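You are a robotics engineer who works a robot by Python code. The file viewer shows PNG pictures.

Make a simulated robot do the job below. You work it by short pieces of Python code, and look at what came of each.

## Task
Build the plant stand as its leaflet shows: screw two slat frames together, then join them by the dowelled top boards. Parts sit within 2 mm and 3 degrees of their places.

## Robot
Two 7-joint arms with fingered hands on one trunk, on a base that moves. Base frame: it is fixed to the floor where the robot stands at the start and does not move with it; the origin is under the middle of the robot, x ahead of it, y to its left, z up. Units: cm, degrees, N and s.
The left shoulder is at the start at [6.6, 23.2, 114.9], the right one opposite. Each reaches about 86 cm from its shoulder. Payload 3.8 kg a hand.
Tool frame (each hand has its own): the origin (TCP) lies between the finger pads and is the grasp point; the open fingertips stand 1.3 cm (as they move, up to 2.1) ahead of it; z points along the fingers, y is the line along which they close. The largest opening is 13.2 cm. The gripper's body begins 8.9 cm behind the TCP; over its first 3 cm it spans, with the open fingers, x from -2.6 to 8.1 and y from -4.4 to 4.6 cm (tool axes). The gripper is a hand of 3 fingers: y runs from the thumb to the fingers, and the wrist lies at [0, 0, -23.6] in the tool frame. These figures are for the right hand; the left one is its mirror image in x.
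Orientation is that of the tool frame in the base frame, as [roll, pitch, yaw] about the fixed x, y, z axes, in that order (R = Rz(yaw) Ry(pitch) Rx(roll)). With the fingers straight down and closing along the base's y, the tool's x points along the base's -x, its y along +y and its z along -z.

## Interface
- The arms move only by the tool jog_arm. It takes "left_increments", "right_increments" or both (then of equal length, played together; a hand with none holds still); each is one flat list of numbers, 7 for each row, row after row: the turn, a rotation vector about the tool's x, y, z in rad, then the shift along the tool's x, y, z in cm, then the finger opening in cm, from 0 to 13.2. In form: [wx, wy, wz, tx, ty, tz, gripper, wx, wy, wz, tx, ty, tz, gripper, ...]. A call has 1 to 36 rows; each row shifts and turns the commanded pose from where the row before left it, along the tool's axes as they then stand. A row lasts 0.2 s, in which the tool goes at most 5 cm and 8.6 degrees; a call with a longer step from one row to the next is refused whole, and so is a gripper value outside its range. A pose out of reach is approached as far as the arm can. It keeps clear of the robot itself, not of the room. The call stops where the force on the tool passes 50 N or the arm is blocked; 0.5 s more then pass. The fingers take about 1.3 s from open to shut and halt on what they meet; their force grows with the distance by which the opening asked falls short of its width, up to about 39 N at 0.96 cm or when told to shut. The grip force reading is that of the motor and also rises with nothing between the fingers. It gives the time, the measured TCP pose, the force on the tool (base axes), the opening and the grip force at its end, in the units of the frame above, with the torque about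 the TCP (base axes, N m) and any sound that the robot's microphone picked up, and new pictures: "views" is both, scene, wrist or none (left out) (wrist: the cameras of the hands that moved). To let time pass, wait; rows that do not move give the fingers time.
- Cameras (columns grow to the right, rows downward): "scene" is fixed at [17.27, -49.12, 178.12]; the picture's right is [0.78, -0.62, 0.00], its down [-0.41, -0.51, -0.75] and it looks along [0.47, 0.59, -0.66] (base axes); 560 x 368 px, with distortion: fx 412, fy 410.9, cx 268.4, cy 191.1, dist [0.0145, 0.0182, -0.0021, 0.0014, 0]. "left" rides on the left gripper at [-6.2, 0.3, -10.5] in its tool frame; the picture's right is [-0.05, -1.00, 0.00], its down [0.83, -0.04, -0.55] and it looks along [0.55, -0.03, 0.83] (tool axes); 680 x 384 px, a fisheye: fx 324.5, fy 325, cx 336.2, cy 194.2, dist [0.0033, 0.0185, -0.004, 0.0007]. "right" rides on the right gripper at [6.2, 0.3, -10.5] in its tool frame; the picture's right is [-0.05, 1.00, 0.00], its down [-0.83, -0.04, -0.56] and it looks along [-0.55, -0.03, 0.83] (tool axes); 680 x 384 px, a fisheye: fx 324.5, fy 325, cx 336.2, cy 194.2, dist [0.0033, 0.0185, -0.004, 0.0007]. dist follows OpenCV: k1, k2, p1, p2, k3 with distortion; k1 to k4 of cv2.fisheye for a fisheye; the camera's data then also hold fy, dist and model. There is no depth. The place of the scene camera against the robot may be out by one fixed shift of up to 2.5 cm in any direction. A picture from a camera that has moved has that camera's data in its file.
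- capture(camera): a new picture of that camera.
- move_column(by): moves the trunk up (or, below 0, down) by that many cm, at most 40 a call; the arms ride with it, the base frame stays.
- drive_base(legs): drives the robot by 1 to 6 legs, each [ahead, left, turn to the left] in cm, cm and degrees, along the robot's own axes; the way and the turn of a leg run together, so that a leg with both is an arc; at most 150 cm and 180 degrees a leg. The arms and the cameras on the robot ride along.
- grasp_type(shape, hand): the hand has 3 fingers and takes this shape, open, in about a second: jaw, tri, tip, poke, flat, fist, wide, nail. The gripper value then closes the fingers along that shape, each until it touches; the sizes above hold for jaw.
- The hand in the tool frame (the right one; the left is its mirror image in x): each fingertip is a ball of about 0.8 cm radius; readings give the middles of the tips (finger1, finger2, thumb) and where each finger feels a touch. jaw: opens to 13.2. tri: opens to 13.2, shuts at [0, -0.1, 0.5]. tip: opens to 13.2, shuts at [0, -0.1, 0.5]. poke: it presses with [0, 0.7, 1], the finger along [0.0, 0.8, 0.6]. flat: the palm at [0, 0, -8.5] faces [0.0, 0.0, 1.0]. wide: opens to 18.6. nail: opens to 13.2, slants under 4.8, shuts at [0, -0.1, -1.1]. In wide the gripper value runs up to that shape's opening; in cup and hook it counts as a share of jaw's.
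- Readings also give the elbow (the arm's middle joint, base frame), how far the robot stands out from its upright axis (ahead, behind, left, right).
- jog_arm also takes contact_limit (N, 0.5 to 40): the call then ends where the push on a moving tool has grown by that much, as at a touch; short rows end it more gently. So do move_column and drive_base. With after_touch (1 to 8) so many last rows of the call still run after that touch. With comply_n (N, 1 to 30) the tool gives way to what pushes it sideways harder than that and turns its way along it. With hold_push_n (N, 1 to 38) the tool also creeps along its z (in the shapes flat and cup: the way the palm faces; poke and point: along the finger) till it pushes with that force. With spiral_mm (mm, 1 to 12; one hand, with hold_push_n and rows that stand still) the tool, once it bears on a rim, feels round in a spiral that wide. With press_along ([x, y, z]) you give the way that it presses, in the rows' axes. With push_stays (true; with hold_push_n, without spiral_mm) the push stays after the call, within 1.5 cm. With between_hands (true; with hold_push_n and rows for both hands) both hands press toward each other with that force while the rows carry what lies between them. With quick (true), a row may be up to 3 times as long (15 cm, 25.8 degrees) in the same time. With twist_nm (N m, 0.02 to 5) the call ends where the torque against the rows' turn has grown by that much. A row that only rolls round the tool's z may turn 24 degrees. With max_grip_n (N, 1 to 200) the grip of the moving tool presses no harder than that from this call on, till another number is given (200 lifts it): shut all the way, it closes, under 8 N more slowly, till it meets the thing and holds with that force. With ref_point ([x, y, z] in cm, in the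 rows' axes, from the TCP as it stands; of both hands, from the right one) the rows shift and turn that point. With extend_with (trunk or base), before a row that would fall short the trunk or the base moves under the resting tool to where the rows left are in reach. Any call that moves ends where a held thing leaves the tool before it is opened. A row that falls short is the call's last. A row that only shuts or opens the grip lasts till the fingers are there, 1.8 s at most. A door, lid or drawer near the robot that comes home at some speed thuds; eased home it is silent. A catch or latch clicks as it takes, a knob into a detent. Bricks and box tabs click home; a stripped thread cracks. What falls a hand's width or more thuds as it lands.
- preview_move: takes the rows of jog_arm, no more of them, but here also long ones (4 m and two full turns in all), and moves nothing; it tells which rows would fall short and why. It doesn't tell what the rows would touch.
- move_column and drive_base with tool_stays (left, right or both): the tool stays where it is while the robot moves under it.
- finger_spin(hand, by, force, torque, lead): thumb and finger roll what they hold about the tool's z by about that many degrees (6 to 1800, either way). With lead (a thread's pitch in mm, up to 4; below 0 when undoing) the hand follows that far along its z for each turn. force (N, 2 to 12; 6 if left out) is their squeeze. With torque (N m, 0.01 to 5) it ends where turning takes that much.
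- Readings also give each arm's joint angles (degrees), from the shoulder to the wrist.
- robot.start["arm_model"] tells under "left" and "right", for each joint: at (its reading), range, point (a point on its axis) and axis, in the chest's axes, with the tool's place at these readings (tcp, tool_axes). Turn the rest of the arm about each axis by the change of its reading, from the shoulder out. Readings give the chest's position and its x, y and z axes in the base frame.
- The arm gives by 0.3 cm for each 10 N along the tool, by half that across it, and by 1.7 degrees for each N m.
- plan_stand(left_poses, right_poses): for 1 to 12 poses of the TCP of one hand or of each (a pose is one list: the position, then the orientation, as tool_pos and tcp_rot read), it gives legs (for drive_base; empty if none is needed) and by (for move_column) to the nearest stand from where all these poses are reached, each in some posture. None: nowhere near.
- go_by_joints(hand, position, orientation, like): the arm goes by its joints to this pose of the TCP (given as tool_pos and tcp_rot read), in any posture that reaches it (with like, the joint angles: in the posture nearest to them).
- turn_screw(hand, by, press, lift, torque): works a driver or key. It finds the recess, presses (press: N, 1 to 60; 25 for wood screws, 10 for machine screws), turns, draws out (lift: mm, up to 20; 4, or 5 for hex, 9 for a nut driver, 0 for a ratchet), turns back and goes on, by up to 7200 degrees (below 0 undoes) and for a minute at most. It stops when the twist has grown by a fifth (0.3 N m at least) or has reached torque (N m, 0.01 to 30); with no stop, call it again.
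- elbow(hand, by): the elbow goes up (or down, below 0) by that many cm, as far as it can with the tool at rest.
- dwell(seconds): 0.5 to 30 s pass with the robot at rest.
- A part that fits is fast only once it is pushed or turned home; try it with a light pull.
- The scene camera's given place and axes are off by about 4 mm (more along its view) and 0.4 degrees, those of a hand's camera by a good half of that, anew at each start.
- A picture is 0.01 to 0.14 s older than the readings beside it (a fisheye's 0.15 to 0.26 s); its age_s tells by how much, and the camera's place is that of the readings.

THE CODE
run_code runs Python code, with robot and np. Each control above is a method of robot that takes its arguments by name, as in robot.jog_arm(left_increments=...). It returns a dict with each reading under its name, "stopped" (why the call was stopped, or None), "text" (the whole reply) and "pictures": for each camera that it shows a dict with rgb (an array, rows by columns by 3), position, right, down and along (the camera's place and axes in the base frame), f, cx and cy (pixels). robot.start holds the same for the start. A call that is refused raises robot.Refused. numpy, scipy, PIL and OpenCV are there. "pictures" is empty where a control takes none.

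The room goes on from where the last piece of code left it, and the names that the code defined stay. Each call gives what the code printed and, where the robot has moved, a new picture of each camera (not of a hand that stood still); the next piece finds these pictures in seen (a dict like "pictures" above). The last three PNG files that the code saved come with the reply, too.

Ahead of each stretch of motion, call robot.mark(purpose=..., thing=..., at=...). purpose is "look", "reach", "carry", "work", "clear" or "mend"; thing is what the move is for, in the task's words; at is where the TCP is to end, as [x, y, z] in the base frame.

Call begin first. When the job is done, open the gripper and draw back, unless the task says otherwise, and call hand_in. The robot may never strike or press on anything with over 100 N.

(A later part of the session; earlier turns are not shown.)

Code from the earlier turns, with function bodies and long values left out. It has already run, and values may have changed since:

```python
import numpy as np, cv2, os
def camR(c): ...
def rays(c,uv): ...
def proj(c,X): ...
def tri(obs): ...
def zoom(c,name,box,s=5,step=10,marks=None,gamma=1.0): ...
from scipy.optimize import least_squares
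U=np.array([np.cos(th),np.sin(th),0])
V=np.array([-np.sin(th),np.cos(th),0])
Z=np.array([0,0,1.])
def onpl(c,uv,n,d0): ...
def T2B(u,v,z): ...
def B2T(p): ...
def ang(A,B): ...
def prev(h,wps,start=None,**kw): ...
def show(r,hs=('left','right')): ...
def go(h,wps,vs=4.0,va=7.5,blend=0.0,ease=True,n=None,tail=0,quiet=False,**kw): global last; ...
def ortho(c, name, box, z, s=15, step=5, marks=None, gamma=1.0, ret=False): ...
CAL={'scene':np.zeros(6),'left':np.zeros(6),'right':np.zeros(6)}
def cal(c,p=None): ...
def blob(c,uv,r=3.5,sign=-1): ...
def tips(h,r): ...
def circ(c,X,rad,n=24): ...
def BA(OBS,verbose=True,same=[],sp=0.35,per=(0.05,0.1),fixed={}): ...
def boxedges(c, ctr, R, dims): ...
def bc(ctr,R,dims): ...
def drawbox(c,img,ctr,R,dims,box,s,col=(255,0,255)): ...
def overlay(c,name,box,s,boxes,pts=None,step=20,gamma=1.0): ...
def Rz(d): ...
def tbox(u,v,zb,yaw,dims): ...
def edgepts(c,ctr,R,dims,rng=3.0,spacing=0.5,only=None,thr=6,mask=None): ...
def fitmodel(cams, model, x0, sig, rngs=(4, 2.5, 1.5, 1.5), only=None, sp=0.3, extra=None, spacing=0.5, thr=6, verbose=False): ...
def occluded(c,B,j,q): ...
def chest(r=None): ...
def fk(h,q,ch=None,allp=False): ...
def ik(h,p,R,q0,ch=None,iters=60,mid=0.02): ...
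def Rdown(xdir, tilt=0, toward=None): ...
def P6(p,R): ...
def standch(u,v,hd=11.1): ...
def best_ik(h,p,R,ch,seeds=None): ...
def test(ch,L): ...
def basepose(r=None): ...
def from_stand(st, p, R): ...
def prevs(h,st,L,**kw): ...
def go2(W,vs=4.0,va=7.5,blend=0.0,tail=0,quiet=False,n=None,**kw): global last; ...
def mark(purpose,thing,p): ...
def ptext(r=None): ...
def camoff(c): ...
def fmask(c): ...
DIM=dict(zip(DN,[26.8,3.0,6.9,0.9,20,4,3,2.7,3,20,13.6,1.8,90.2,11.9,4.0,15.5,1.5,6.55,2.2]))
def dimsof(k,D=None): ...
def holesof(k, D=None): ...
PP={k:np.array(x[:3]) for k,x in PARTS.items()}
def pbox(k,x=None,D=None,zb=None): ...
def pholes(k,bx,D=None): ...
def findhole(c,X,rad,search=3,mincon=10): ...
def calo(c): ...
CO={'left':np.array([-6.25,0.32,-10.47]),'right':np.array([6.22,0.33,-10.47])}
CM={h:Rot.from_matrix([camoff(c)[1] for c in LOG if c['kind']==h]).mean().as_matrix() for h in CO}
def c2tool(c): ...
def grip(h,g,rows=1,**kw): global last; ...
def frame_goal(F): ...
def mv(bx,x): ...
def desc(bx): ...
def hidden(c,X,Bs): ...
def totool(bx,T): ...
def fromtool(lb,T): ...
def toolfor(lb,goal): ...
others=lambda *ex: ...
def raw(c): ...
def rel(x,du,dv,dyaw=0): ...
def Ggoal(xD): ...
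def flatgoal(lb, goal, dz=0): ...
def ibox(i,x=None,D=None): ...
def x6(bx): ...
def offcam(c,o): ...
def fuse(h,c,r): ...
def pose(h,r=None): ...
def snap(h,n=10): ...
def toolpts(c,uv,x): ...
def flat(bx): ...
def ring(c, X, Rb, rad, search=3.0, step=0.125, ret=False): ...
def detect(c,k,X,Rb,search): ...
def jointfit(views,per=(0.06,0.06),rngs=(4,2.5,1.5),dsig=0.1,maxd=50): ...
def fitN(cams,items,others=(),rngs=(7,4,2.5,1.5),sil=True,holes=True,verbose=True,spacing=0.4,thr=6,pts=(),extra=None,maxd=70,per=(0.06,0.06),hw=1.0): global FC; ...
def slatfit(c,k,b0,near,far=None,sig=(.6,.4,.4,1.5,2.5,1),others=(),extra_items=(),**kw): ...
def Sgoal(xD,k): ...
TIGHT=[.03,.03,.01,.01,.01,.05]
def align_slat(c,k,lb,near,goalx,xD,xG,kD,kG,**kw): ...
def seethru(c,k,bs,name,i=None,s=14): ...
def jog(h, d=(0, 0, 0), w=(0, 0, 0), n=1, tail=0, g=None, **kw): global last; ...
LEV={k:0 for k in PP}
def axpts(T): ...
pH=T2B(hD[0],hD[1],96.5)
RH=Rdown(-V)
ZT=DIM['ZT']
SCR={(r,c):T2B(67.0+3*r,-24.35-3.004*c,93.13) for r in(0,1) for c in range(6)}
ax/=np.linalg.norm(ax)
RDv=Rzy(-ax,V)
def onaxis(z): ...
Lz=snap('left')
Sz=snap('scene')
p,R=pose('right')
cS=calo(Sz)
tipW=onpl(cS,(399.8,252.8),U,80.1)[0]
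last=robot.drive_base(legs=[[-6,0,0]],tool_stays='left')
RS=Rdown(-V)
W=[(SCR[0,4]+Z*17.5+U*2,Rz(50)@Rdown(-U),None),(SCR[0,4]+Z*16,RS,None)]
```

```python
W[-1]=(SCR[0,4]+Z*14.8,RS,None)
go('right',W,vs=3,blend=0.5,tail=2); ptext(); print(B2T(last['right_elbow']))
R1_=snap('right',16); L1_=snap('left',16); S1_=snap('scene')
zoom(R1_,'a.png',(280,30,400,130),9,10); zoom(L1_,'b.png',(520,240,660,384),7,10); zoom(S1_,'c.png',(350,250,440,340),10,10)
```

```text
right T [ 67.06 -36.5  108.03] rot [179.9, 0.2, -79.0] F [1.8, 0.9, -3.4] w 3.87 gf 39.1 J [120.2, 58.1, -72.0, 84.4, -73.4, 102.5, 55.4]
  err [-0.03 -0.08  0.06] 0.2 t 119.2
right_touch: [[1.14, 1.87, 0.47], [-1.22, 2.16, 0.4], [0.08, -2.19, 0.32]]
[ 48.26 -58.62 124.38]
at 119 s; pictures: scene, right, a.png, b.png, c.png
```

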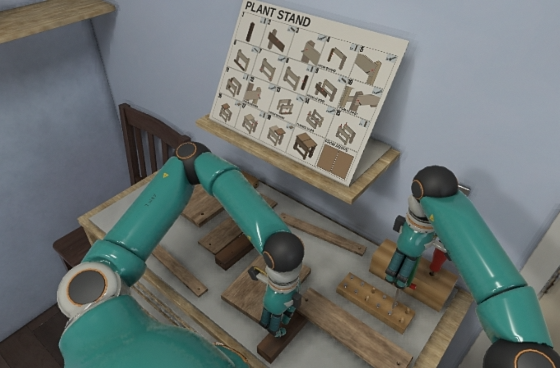

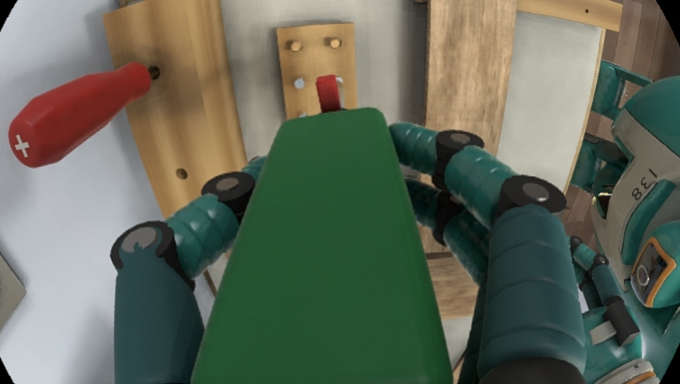

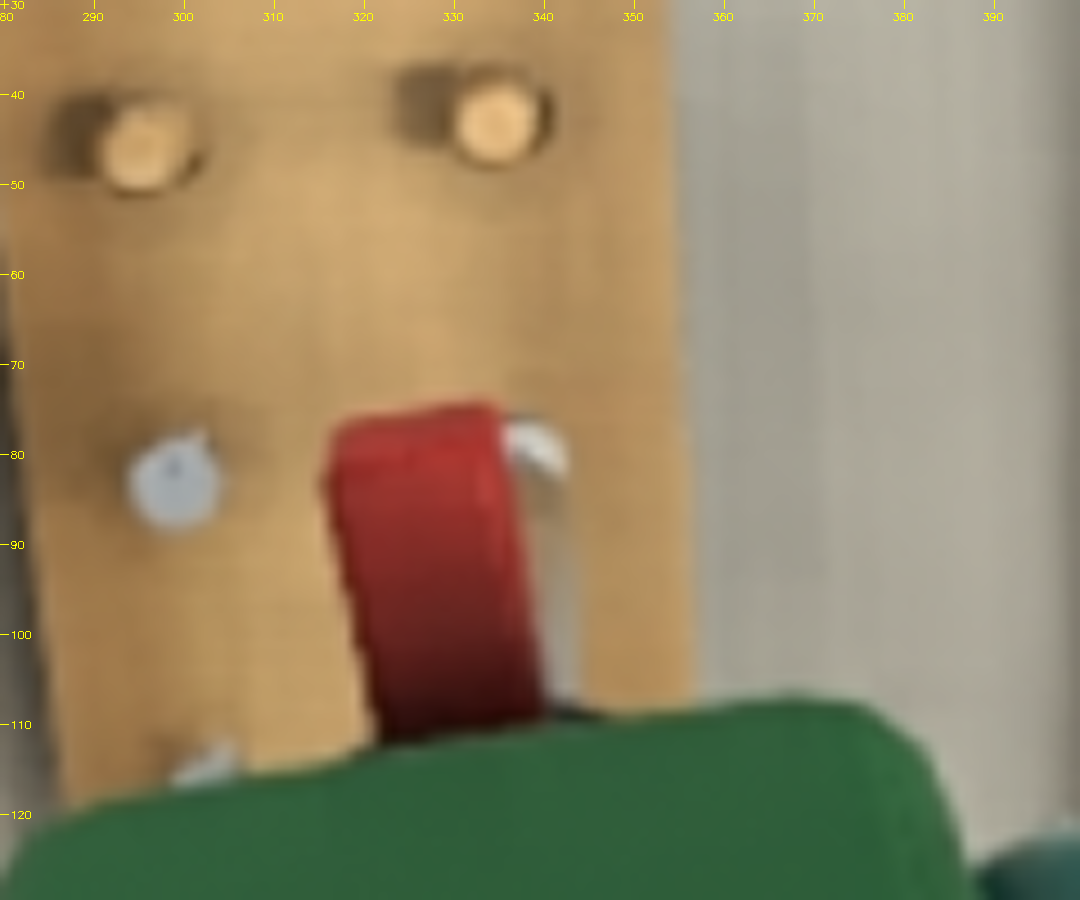

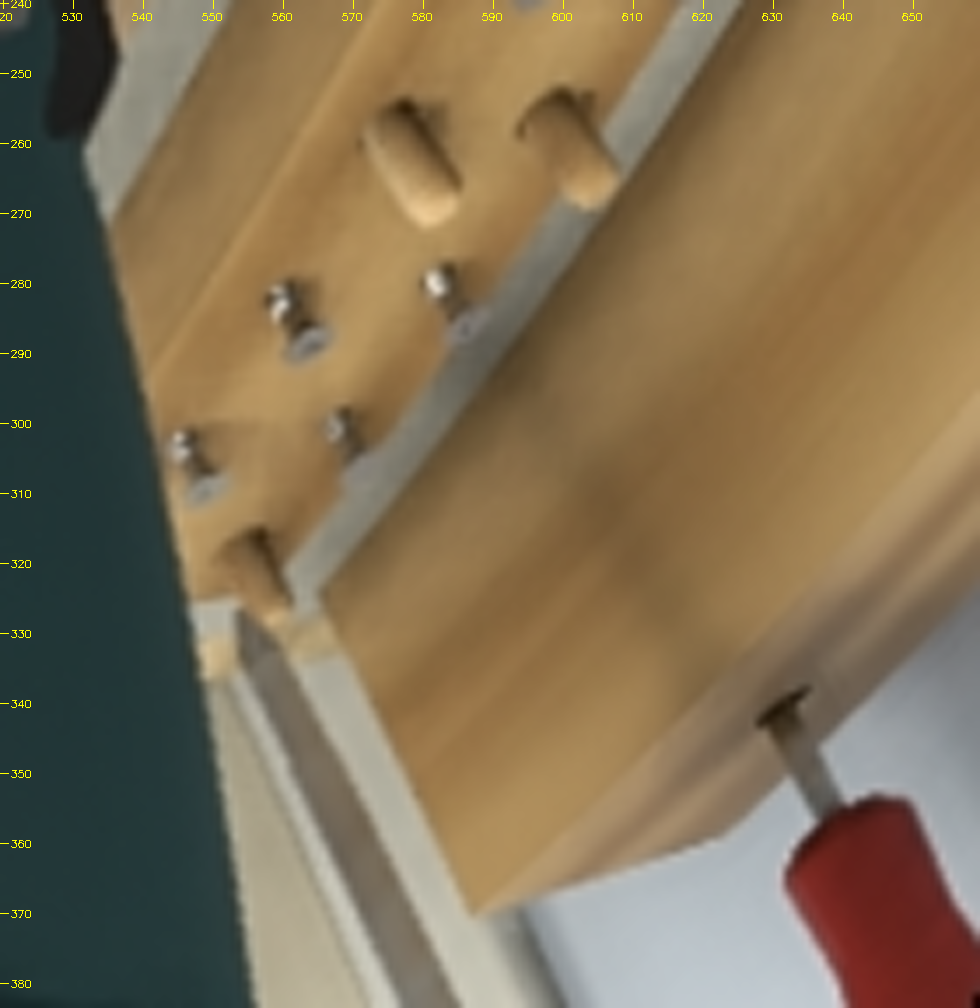

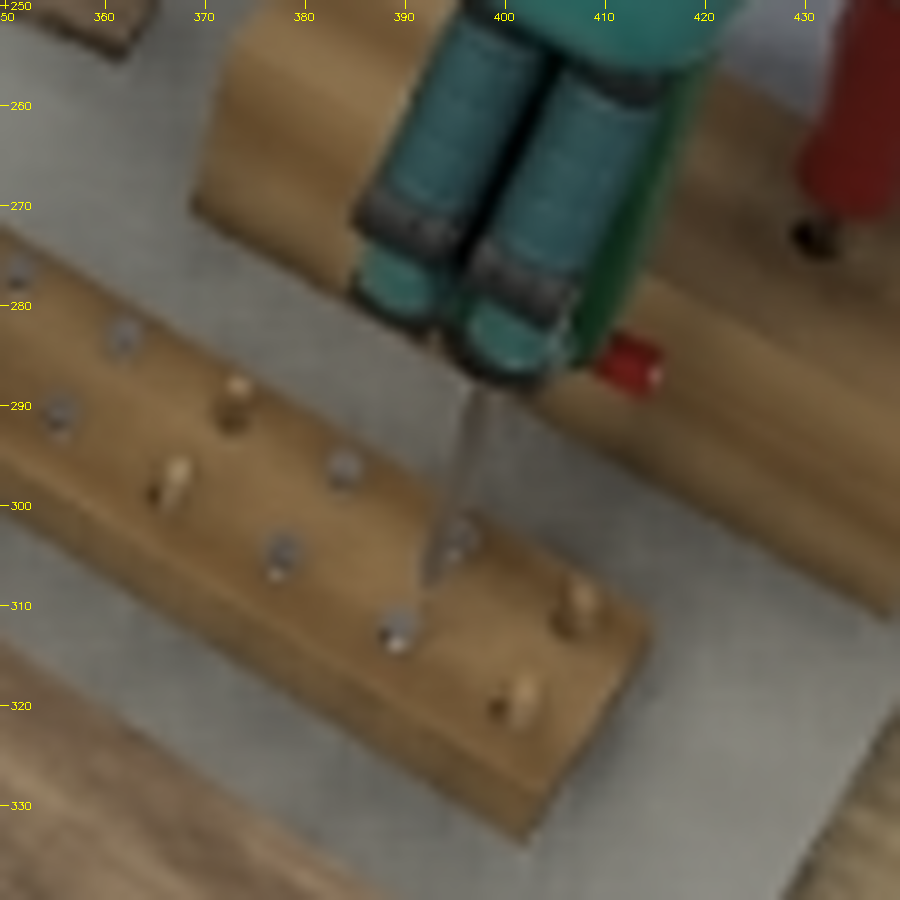

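```python
def anchor(c,L,sp=0.4,per=(0.07,0.07)):
    def f(o):
        cc=cal(raw(c),CAL[raw(c)['kind']]+o); return np.r_[np.concatenate([(proj(cc,X)[0]-uv)/sp for X,uv in L]),o[:3]/per[0],o[3:]/per[1]]
    s=least_squares(f,np.zeros(6)); print('anchor',s.x,(s.fun[:-6]*sp).round(1)); return offcam(c,s.x)
cL=anchor(L1_,[(SCR[0,3],(563.6,288.7)),(SCR[0,4],(548.8,309.2)),(SCR[1,3],(586.6,285.6))])
cS=anchor(S1_,[(SCR[0,3],(377.9,304.5)),(SCR[0,4],(389.4,312.3)),(SCR[1,3],(384,296.4)),(SCR[1,1],(362,283.2)),(SCR[0,1],(355.6,290.8))],per=(.2,.1))
cR=anchor(R1_,[(SCR[1,4],(299,83.3)),(SCR[0,5]+Z*0.45,(334.7,43.2)),(SCR[1,5]+Z*0.45,(295,46.3))])
T=c2tool(cR); print(B2T(T[0]))
def f(x):
    tip=x[:3]; a=np.array([x[3],x[4],1.]); a=T2B(*a); r=list(proj(cL,tip)[0]-(554,326.3))+list((proj(cS,tip)[0]-(392.6,308.8))*[1,.4])
    def dl(c,uv):
        P=proj(c,[tip+a*s for s in np.linspace(-1,9,200)]); i=np.argmin(np.linalg.norm(P-uv,axis=1)); i=min(i,198); t=P[i+1]-P[i]; t/=np.linalg.norm(t); d=np.array(uv)-P[i]; return t[0]*d[1]-t[1]*d[0]
    r+=[dl(cL,(569,356)),dl(cL,(581,382)),dl(cS,(397,289.5)),dl(cS,(395.3,297)),dl(cR,(339,88))]
    b=(tip+a*13.2-T[0])@T[1]; r+=[b[0]/.15,b[1]/.1]
    return r
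s=least_squares(f,np.r_[SCR[0,4]+Z*1.6,0,0]); print(np.round(s.fun,1)); tip=s.x[:3]
print('tip',B2T(tip),'lean',np.degrees(s.x[3:]),'screw',B2T(SCR[0,4])); TIP=(tip-T[0])@T[1]; print('TIP',TIP)
```

```text
anchor [-0.04  0.04  0.03 -0.01 -0.03  0.02] [ 0.2 -0.2  0.   0.2 -0.4  0.1]
anchor [ 0.   -0.05  0.02  0.03  0.   -0.01] [-0.1  0.2  0.  -0.3  0.   0.1  0.1 -0.2  0.   0. ]
anchor [ 0.04  0.07  0.05 -0.03  0.01  0.01] [ 0.1 -0.5  0.2  0.5 -0.2  0.2]
[ 66.97 -36.44 107.99]
[ 0.1  0.  -1.1 -0.1 -0.3 -0.3 -0.6  0.1 -0.4 -0.5 -0.1]
tip [ 66.85 -36.59  94.96] lean [0.57 0.92] screw [ 67.   -36.37  93.13]
TIP [ 0.18  0.1  13.03]
at 119 s; pictures: none, as the robot has not moved
```

```python
AXT=T[1].T@(-T2B(s.x[3],s.x[4],1.)); AXT/=np.linalg.norm(AXT); print(AXT)
def tippos(): p,R=pose('right'); return p+R@TIP
def tipto(X,R=None,tol=0.09,vs=1.5,via=(),blend=0.5,tail=2):
    R=RS if R is None else R
    go('right',[(a-(R if Q is None else Q)@TIP,R if Q is None else Q,None) for a,Q in via]+[(X-R@TIP,R,None)],vs=vs,blend=blend if via else 0,tail=tail,quiet=True)
    if last['stopped']: show(last,('right',)); return
    e=B2T(tippos()-X); print('tip err',e)
    if np.hypot(e[0],e[1])>tol and np.linalg.norm(e)<1:
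        jog('right',-e,tail=2); print('tip err',B2T(tippos()-X))
mark('reach','screw',SCR[0,4]+Z*13.6)
tipto(SCR[0,4]+Z*0.6)
L2_=snap('left',12); cL2=offcam(L2_,cL['o'])
zoom(L2_,'a.png',(525,270,605,350),10,10,marks=proj(cL2,[tippos(),SCR[0,4]]))
```

```text
[0.02 0.01 1.  ]
tip err [-0.11  0.01 -0.04]
right T [ 67.21 -36.23 106.83] rot [-179.9, -0.3, -78.7] F [0.1, 0.5, -3.2] w 3.87 gf 39.3 J [119.1, 57.6, -72.4, 84.9, -74.3, 101.4, 55.6]
tip err [0.06 0.03 0.02]
at 121 s; pictures: scene, right, a.png
```

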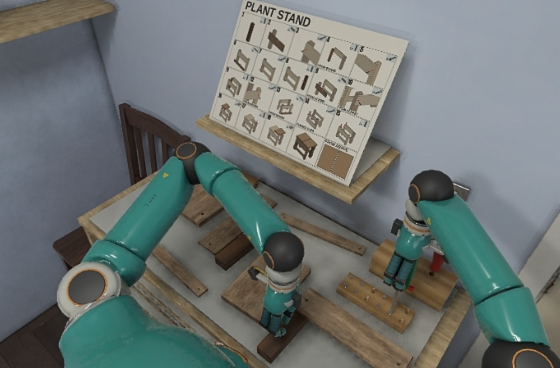

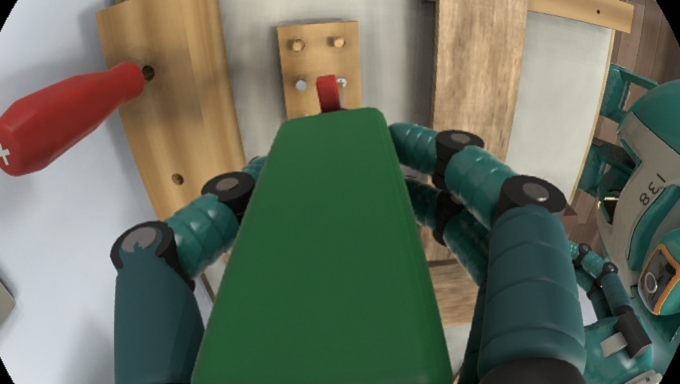

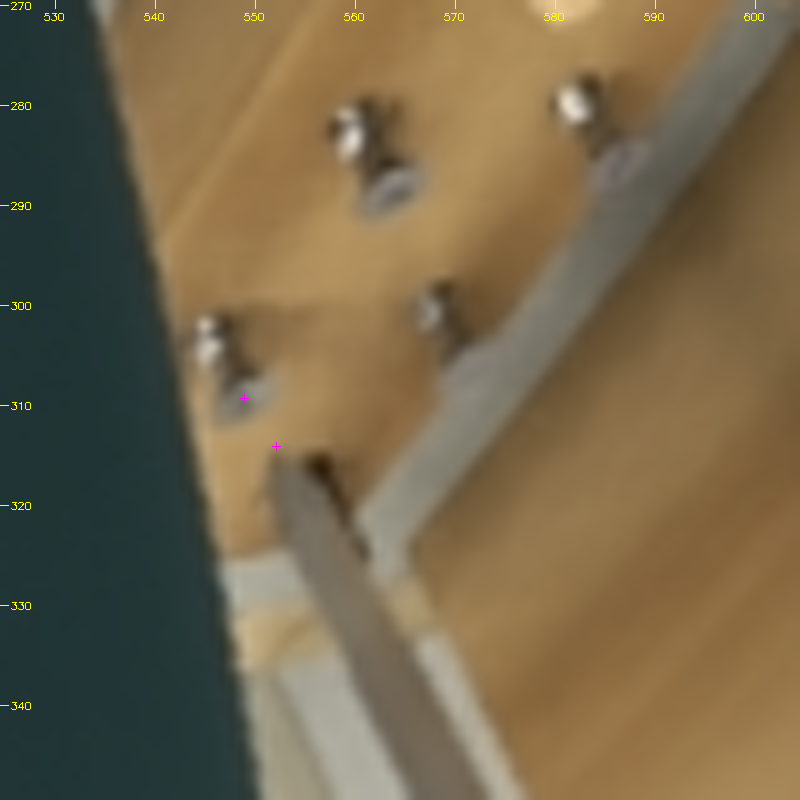

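```python
def tscrew(**kw):
    global last
    t0=last['time_s']; last=robot.turn_screw(hand='right',**kw); show(last,('right',)); ptext(); print('took',round(last['time_s']-t0,1),'tip',B2T(tippos()))
mark('work','screw',SCR[0,4]+Z*15)
try: tscrew(by=360,press=5,lift=20)
except robot.Refused as e: print('refused',e)
L3_=snap('left',12); R3_=snap('right',8)
zoom(L3_,'a.png',(525,270,605,360),10,10,marks=proj(offcam(L3_,cL['o']),[tippos(),SCR[0,4]])); zoom(R3_,'b.png',(280,30,400,130),8,10)
```

```text
right T [ 67.   -36.06 107.82] rot [-179.8, 0.7, -144.6] F [-0.2, 0.7, -3.2] w 3.9 gf 38.9 J [122.1, 58.6, -75.4, 85.1, -72.2, 100.0, 121.0]
right_touch: [[1.09, 1.99, 0.54], [-1.24, 2.24, 0.37], [-0.01, -2.09, 0.32]]
turned: 0.0
took 38.2 tip [ 66.95 -36.    94.75]
at 159 s; pictures: scene, right, a.png, b.png
```

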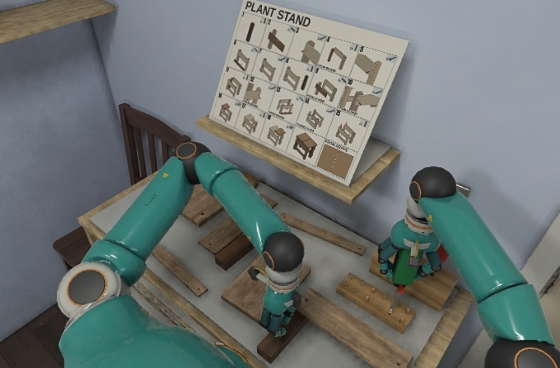

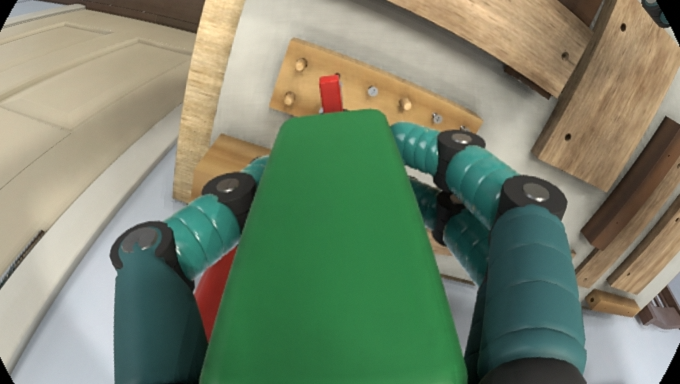

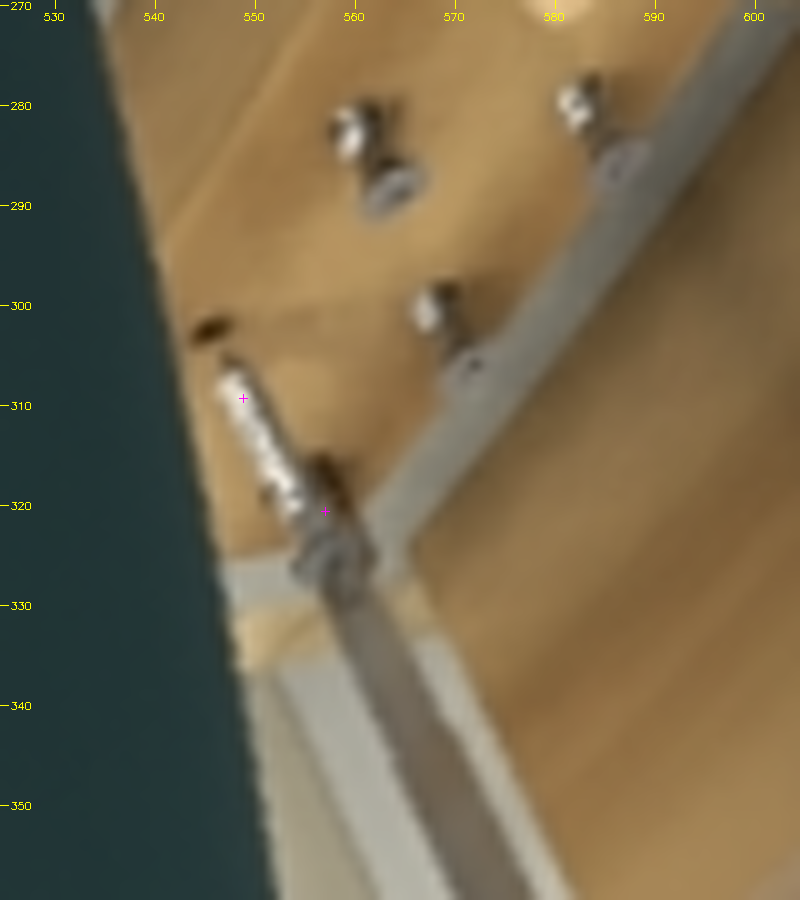

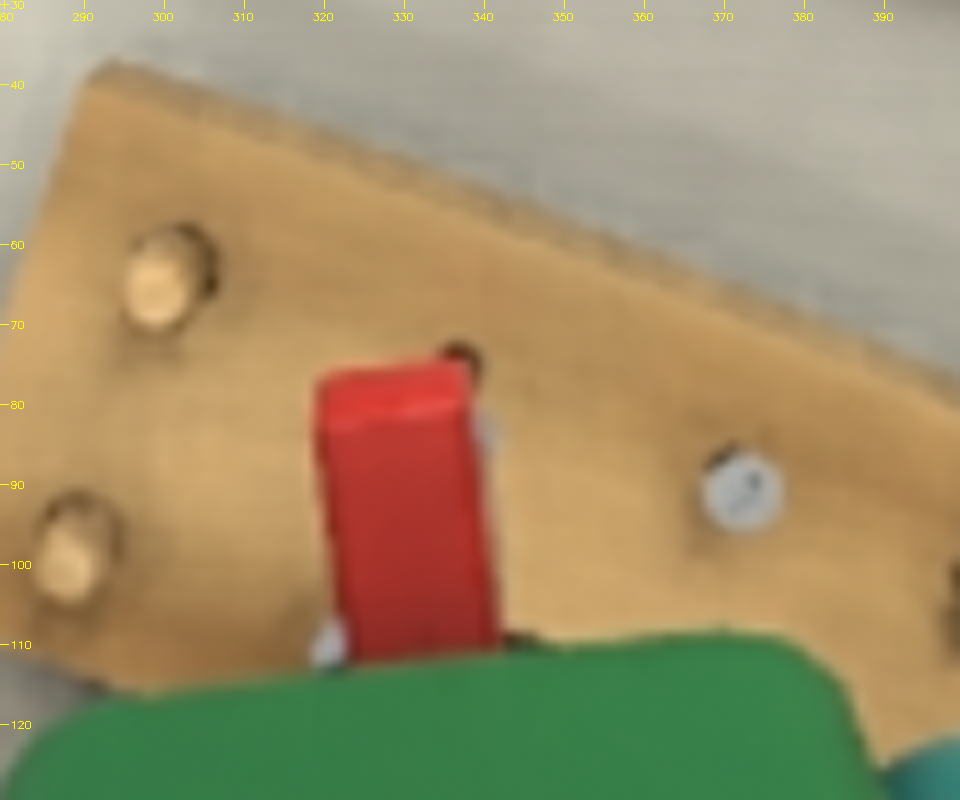

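```python
S3_=snap('scene'); cL=offcam(L3_,cL['o']); cS=offcam(S3_,cS['o'])
cR=anchor(R3_,[(SCR[0,3],(372.4,91)),(SCR[0,5]+Z*0.45,(299,65.7)),(SCR[1,5]+Z*0.45,(287.7,100.7))]); T=c2tool(cR)
def near_axis(c,uv,T,xy):
    # point on the ray that is nearest to the driver's axis
    d=rays(c,uv)[0]; a=T[1]@AXT; o=T[0]+T[1]@TIP
    s=np.linalg.lstsq(np.c_[d,-a],o-c['position'],rcond=None)[0]; return (c['position']+d*s[0]-T[0])@T[1]
print('point',near_axis(cL,(547.2,304.6),T,0),'head',near_axis(cL,(557.9,326.3),T,0),'shaft',near_axis(cL,(574,360),T,0))
STIP=near_axis(cL,(547.2,304.6),T,0)
zoom(S3_,'a.png',(360,270,430,335),12,10,marks=proj(cS,[T[0]+T[1]@STIP,T[0]+T[1]@TIP]))
```

```text
anchor [-0.12  0.03  0.02 -0.02 -0.06  0.01] [-0.4  0.4  0.5 -0.1 -0.5 -0.3]
point [ 0.35  0.07 15.04] head [ 0.32  0.04 12.47] shaft [0.24 0.01 8.83]
at 159 s; pictures: a.png
```

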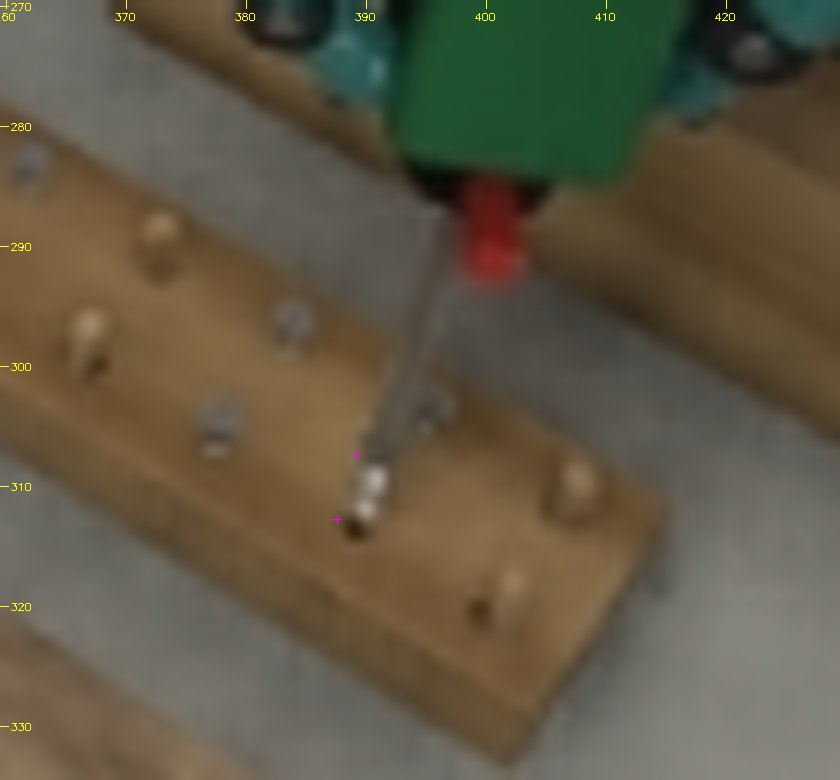

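```python
H=SCR[0,4]-Z*0.93
for nm,c,uv in(('L',cL,(545.7,302.3)),('S',cS,(389,313.5)),('R',cR,(336.7,74.7))): print(nm,proj(c,H)[0],uv)
head,e=tri([(cL,(557.9,326.3)),(cS,(390.8,307.3)),(cR,(336.5,84.3))]); print('head',B2T(head),e,(head-T[0])@T[1])
head,e=tri([(cL,(557.9,326.3)),(cR,(336.5,84.3))]); print('head LR',B2T(head),e,(head-T[0])@T[1])
head,e=tri([(cL,(557.9,326.3)),(cS,(390.8,307.3))]); print('head LS',B2T(head),e,(head-T[0])@T[1])
pt_,e=tri([(cL,(547.2,304.6)),(cS,(389.4,313))]); print('point LS',B2T(pt_),e,(pt_-T[0])@T[1]); print(B2T(T[0]),B2T(pose('right')[0]))
```

```text
L [545.03 301.92] (545.7, 302.3)
S [388.65 314.26] (389, 313.5)
R [336.72  74.91] (336.7, 74.7)
head [ 66.99 -36.33  95.15] [0.06, 0.06, 0.02] [ 0.27 -0.22 12.62]
head LR [ 67.02 -36.34  95.18] [0.03, 0.03] [ 0.25 -0.23 12.6 ]
head LS [ 66.97 -36.31  95.17] [0.06, 0.06] [ 0.28 -0.19 12.61]
point LS [ 67.16 -36.4   92.53] [0.02, 0.02] [ 0.18 -0.34 15.25]
[ 67.   -36.06 107.78] [ 67.   -36.06 107.78]
at 159 s; pictures: none, as the robot has not moved
```

```python
def tcpof(c):
    r=raw(c); d=cal(r,c.get('o',r.get('off',np.zeros(6)))); h=r['kind']; R=camR(d)@CM[h].T; return d['position']-R@CO[h],R
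T=tcpof(cR); HEAD=(head-T[0])@T[1]; print(HEAD,(pt_-T[0])@T[1])
TIP=HEAD+np.array([0,0,0.35]); STIP=np.array([HEAD[0]+0.0,HEAD[1]-0.04,15.15])
def ibx(k): return pbox(k,zb=ZT+LEV[k]*DIM['tD'])
HW=pholes('W2',ibx('W2')); print(B2T(HW)); hole=HW[1]
RS2=Rz(15)@Rdown(-V); goalp=hole+Z*0.9-RS2@STIP
p,R=pose('right'); hD=rel(PP['D2'],-6.9,0); pH=T2B(hD[0],hD[1],ZT+DIM['tD']+1.3)
mark('carry','screw',goalp)
go2({'left':[(pH+Z*0.5,RH,0.0)],'right':[(p+Z*3.2,R,None),(goalp+Z*1.5+T2B(2,-3,0),RS2,None),(goalp,RS2,None)]},vs=3,blend=0.5)
last=robot.jog_arm(left_increments=[0,0,0,0,0,0,0]*8,hold_push_n=20,push_stays=True); show(last); ptext()
L4_=snap('left',12); R4_=snap('right',12); S4_=snap('scene')
zoom(L4_,'a.png',(520,90,680,250),6,10); zoom(R4_,'b.png',(280,30,400,130),8,10)
```

```text
[ 0.32 -0.05 12.61] [ 0.22 -0.2  15.25]
[[ 56.5  -43.64  94.06]
 [ 56.59 -20.04  94.06]]
left T [ 43.7  -20.55  94.99] rot [-179.7, -0.1, -78.9] F [-0.1, 0.3, 0.8] w 0.02 gf 39.4 J [119.2, 42.0, -78.2, 128.2, -78.6, 81.4, 111.3]
  err [-0.02 -0.2   0.1 ] 0.27 t 162.7
right T [ 56.38 -19.82 110.14] rot [-179.7, -0.2, -64.1] F [-0.9, 0.5, -3.4] w 3.9 gf 38.7 J [130.1, 41.3, -72.2, 92.4, -65.6, 98.2, 67.7]
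  err [-0.07 -0.1   0.09] 0.34 t 162.7
left T [ 43.64 -20.55  93.87] rot [-179.6, -0.3, -79.0] F [-4.5, 1.5, 18.7] w 0.02 gf 39.0 J [118.1, 41.5, -79.2, 128.7, -80.7, 80.7, 112.0]
right T [ 56.37 -19.83 110.23] rot [-179.7, -0.1, -64.1] F [0.0, 0.6, -3.6] w 3.9 gf 39.0 J [130.0, 41.3, -72.2, 92.3, -65.6, 98.1, 67.7]
right_touch: [[1.1, 2.04, 0.48], [-1.24, 2.14, 0.39], [-0.03, -2.07, 0.32]]
at 170 s; pictures: scene, right, left, a.png, b.png
```

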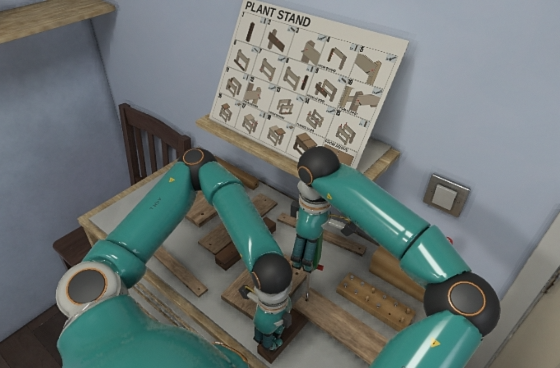

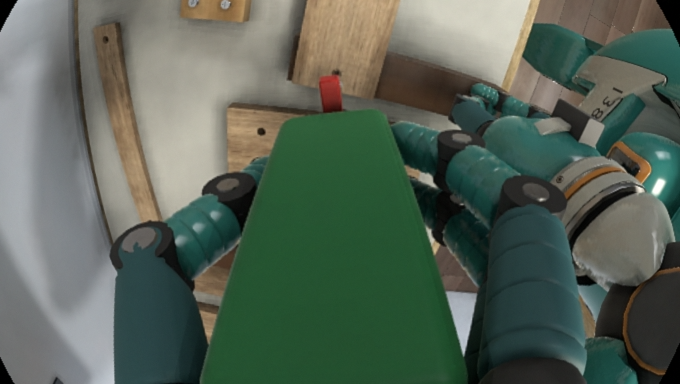

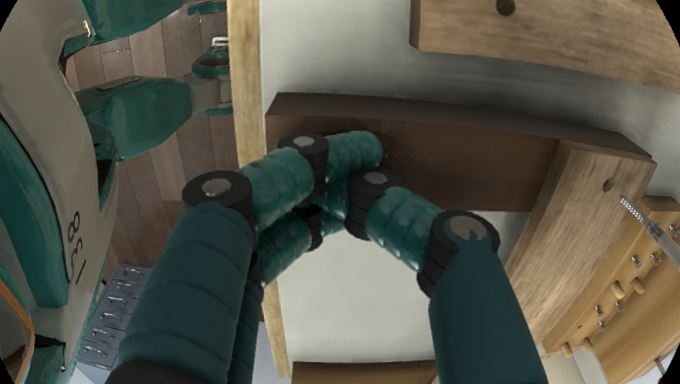

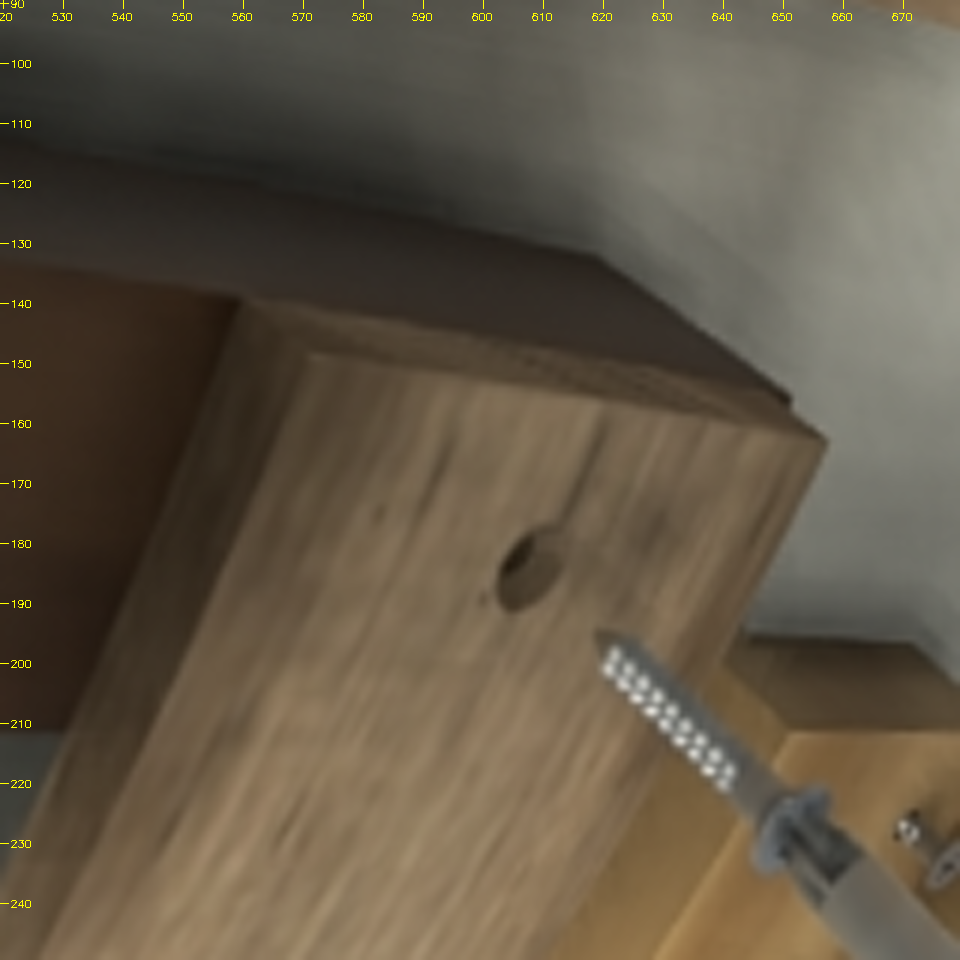

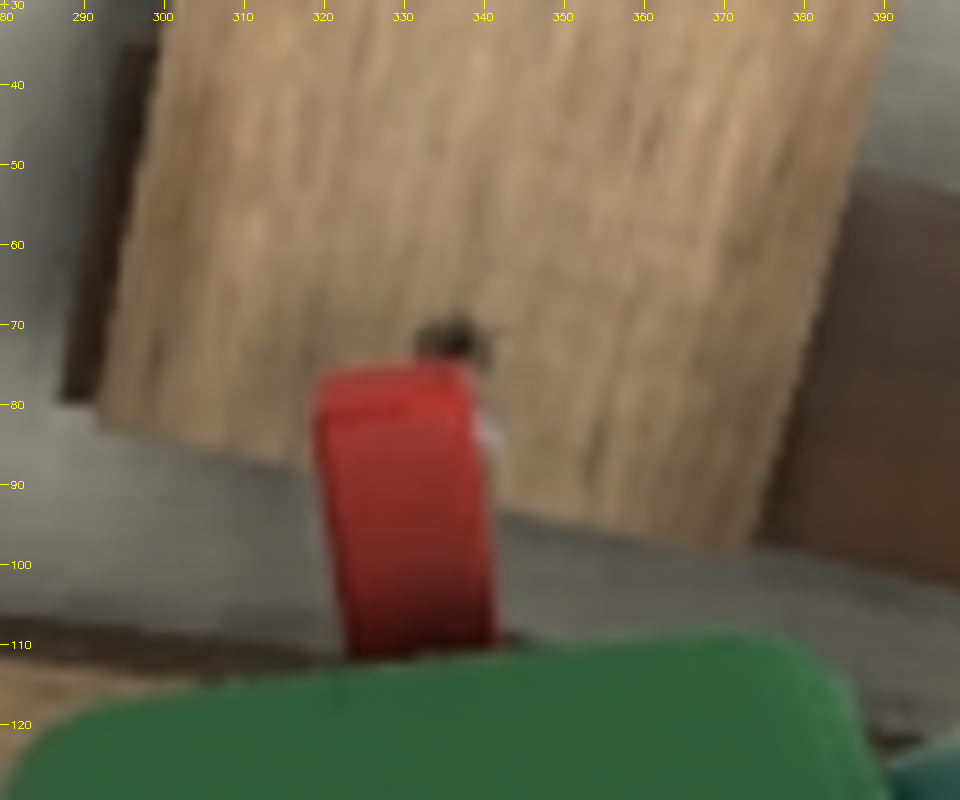

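```python
Bq=fitN([L4_,R4_],[('W2',ibx('W2'),[.1,.1,.02,.02,.02,.3]),('D2',ibx('D2'),[.1,.1,.01,.01,.01,.3]),('G1',ibx('G1'),TIGHT),('B2',ibx('B2'),TIGHT)],rngs=(4,2.5,1.5),sil=False)
cL,cR=FC; hole=pholes('W2',Bq[0])[1]; print('hole-pilot',B2T(hole-pholes('D2',Bq[1])[0]),proj(cL,hole),proj(cR,hole))
head,e=tri([(cL,(651.5,228)),(cR,(336.7,84.3))]); print('head-hole',B2T(head-hole),e)
d=rays(cL,(618.8,194.6))[0]; s_=np.linalg.lstsq(np.c_[d,-Z],head-cL['position'],rcond=None)[0]; pnt=cL['position']+d*s_[0]; print('point-hole',B2T(pnt-hole))
T=tcpof(cR); print((head-T[0])@T[1],(pnt-T[0])@T[1])
```

```text
fit n 436 med 0.18 inl 0.99 holes [[-0.1, 0.4], [0.2, -1.8], [0.2, 0.1], [-0.2, -0.3]] cam [-0.07 -0.01 -0.07  0.01  0.02 -0.03 -0.03 -0.01  0.02  0.   -0.   -0.01]
  W2 ctr [ 56.56 -31.87  93.62] rpy [  0.    -0.   -90.31] moved [ 0.01 -0.03  0.   -0.   -0.   -0.1 ]
  D2 ctr [ 50.67 -20.46  91.69] rpy [ 0.    0.   -0.15] moved [ 0.03  0.01 -0.    0.    0.    0.05]
  G1 ctr [ 50.52 -44.    91.67] rpy [ 0.    0.   -0.05] moved [-0.01  0.    0.    0.    0.    0.  ]
  B2 ctr [55.78 -8.53 91.08] rpy [ 0.   -0.    4.06] moved [ 0.02 -0.01  0.    0.   -0.   -0.  ]
hole-pilot [-0.04 -0.04  0.89] [[608.1  184.57]] [[336.17  73.4 ]]
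head-hole [-0.1   0.05  3.42] [0.0, 0.0]
point-hole [-0.1   0.05  0.95]
[ 0.27 -0.09 12.78] [ 0.27 -0.08 15.26]
at 170 s; pictures: none, as the robot has not moved
```

```python
STIP=np.array([0.27,-0.08,15.25]); TIP=np.array([0.27,-0.09,13.1])
jog('right',(0.1,-0.05,-0.45),tail=1)
mark('work','screw',hole+Z*13)
try: tscrew(by=7200,press=25,lift=15)
except robot.Refused as e: print('refused',e)
show(last,('left',)); print(last['left_wrist_torque'])
L5_=snap('left',10); R5_=snap('right',8)
zoom(L5_,'a.png',(520,90,680,250),6,10); zoom(R5_,'b.png',(280,30,400,130),8,10)
```

```text
right T [ 56.44 -19.85 109.83] rot [-179.7, -0.1, -64.1] F [0.8, -0.4, -3.0] w 3.9 gf 38.9 J [129.6, 41.4, -72.4, 92.7, -66.0, 97.8, 67.6]
STOPPED it turns freely and follows no thread
right T [ 57.23 -20.01 107.87] rot [178.5, 0.5, -64.2] F [0.1, -0.3, -3.5] w 3.93 gf 39.6 J [127.1, 40.7, -73.0, 91.4, -66.8, 97.1, 66.1]
right_touch: [[1.07, 2.0, 0.43], [-1.19, 2.11, 0.36], [0.01, -2.13, 0.28]]
turned: 0.0
stopped: it turns freely and follows no thread
took 23.3 tip [ 57.04 -20.17  94.69]
STOPPED it turns freely and follows no thread
left T [ 43.72 -20.59  93.94] rot [-179.4, -0.3, -78.9] F [-2.3, -0.3, 19.0] w 0.02 gf 39.1 J [118.1, 41.3, -79.3, 128.7, -81.1, 80.7, 112.2]
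[0.06, -0.15, -0.04]
at 199 s; pictures: scene, right, a.png, b.png
```

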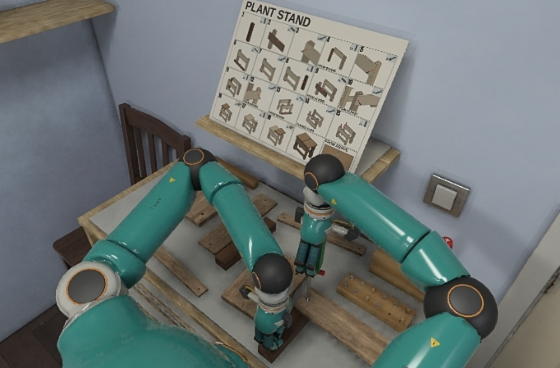

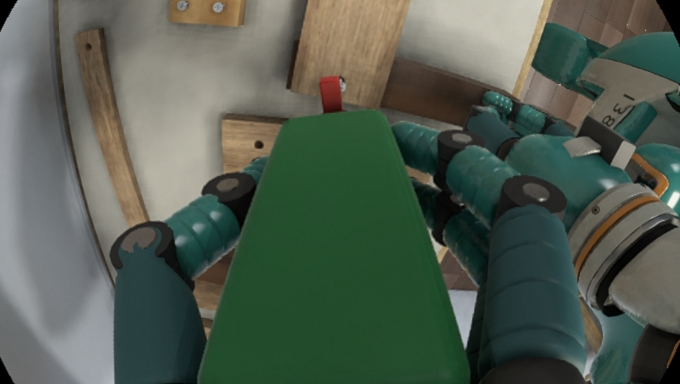

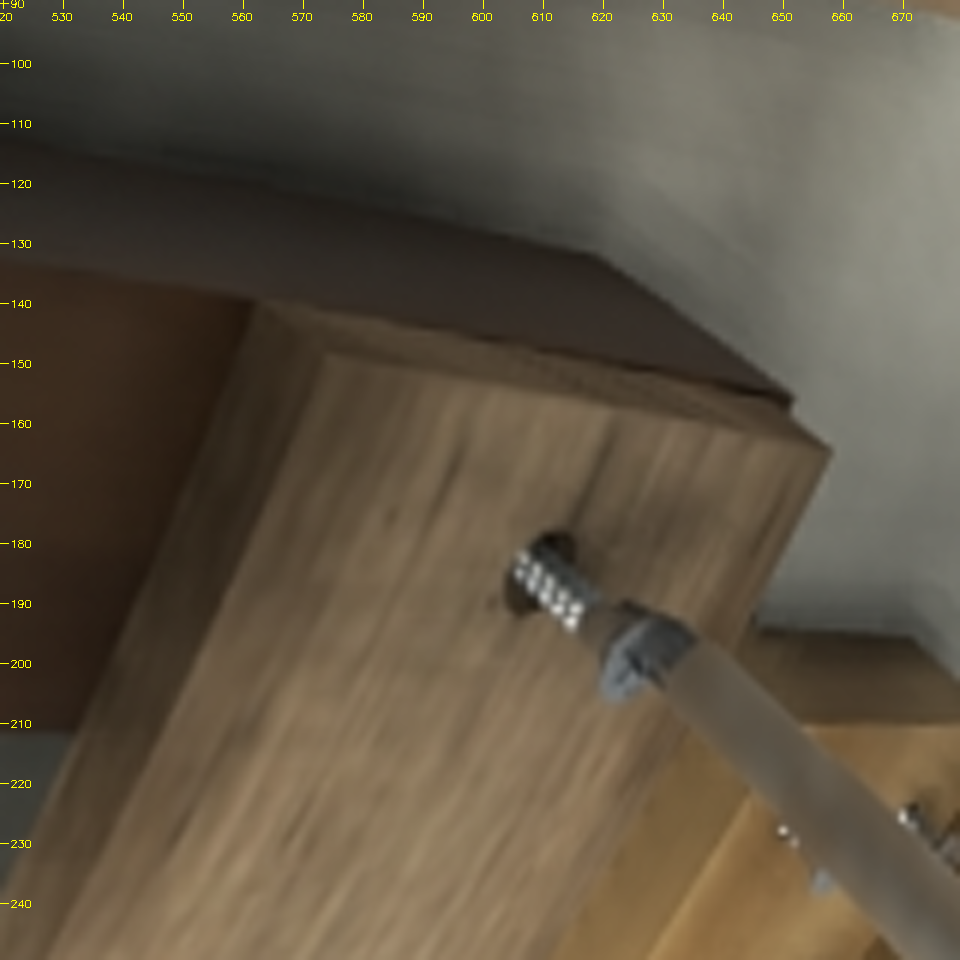

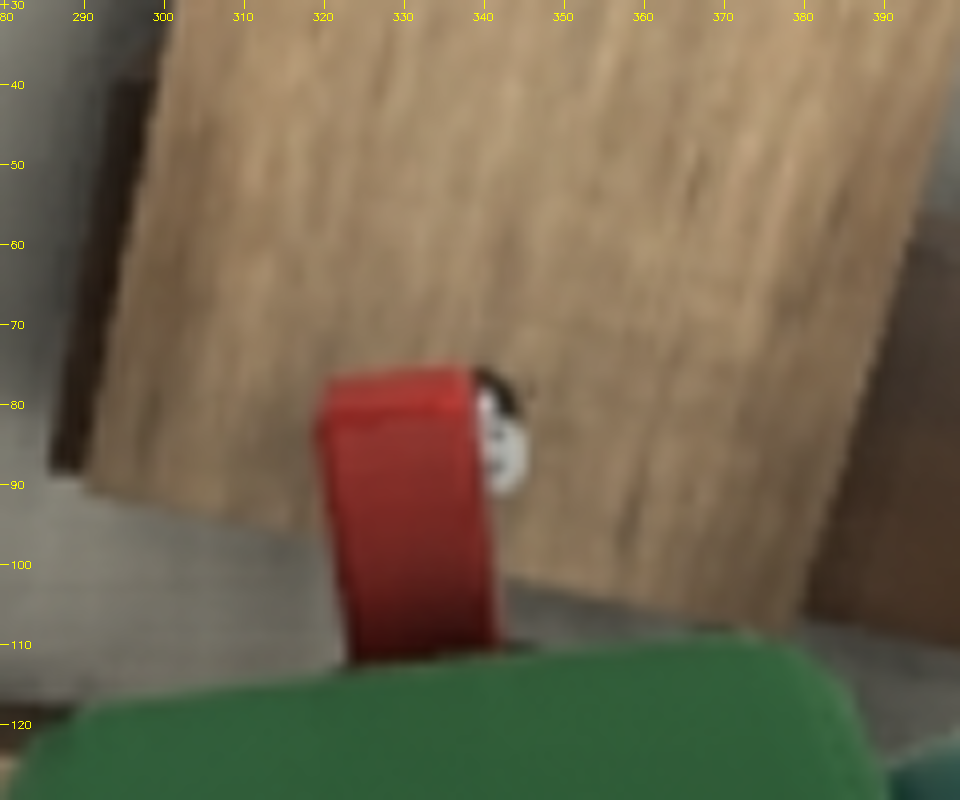

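```python
print(last['text'][-700:])
L5_=snap('left',24); R5_=snap('right',16); S5_=snap('scene')
Bq=fitN([L5_,R5_],[('W2*',ibx('W2'),[.2,.2,.02,.02,.02,.6]),('D2',ibx('D2'),[.1,.1,.01,.01,.01,.3]),('G1',ibx('G1'),[.1,.1,.01,.01,.01,.3]),('B2',ibx('B2'),TIGHT)],rngs=(4,2.5,1.5),sil=False)
cL,cR=FC; hole=pholes('W2',Bq[0])[1]; pil=pholes('D2',Bq[1])[0]; print('hole-pilot',B2T(hole-pil))
head,e=tri([(cL,(624.3,198.2)),(cR,(339.7,86.3))]); print('head-pilot',B2T(head-pil),e)
T=tcpof(cR); print('head in tool',(head-T[0])@T[1])
zoom(L5_,'a.png',(590,160,680,250),12,10,gamma=0.8,marks=proj(cL,[T[0]+T[1]@TIP,T[0]+T[1]@(TIP-[0.05,0,3]),head,pil])); zoom(S5_,'b.png',(280,240,345,315),12,10)
```

```text
ght_force: [0.1, -0.3, -3.5]
right_wrist_torque: [0.0, -0.03, 0.03]
right_grip_width: 3.93
right_grasp_force: 39.6
right_shape: jaw
right_fingertips: [[1.25, 2.47, 0.49], [-1.15, 2.6, 0.41], [0.01, -2.72, 0.18]]
right_touch: [[1.07, 2.0, 0.43], [-1.19, 2.11, 0.36], [0.01, -2.13, 0.28]]
right_joint angles: [127.1, 40.7, -73.0, 91.4, -66.8, 97.1, 66.1]
right_elbow: [58.98, -37.96, 126.75]
trunk travel left (down, up): [-42.7, 5.5]
robot x, y, heading: [17.97, -17.82, 11.1]
stands out: [50.2, 28.0, 35.6, 33.3]
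chest position: [19.99, -17.62, 112.98]
chest axes: [[0.9242, 0.1797, -0.337], [-0.1909, 0.9816, 0.0], [0.3308, 0.0644, 0.9415]]
turned: 0.0
stopped: it turns freely and follows no thread
fit n 393 med 0.2 inl 0.95 holes [[-0.0, -0.3]] cam [-0.02 -0.04 -0.01  0.02  0.03 -0.01  0.    0.04  0.02 -0.02  0.01  0.01]
  W2* ctr [ 56.63 -31.71  93.61] rpy [ -0.    -0.   -91.12] moved [ 0.08  0.13 -0.01 -0.    0.   -0.91]
  D2 ctr [ 50.46 -20.53  91.69] rpy [-0.    0.   -0.09] moved [-0.18 -0.06 -0.   -0.    0.    0.11]
  G1 ctr [ 50.52 -44.1   91.68] rpy [0.   0.   0.06] moved [-0.01 -0.1   0.    0.    0.    0.11]
  B2 ctr [55.78 -8.53 91.08] rpy [-0.   -0.    4.06] moved [ 0.02 -0.01  0.   -0.   -0.   -0.  ]
hole-pilot [0.41 0.18 0.88]
head-pilot [ 0.36 -0.01  2.09] [0.01, 0.01]
head in tool [ 0.19  0.13 12.52]
at 209 s; pictures: a.png, b.png
```

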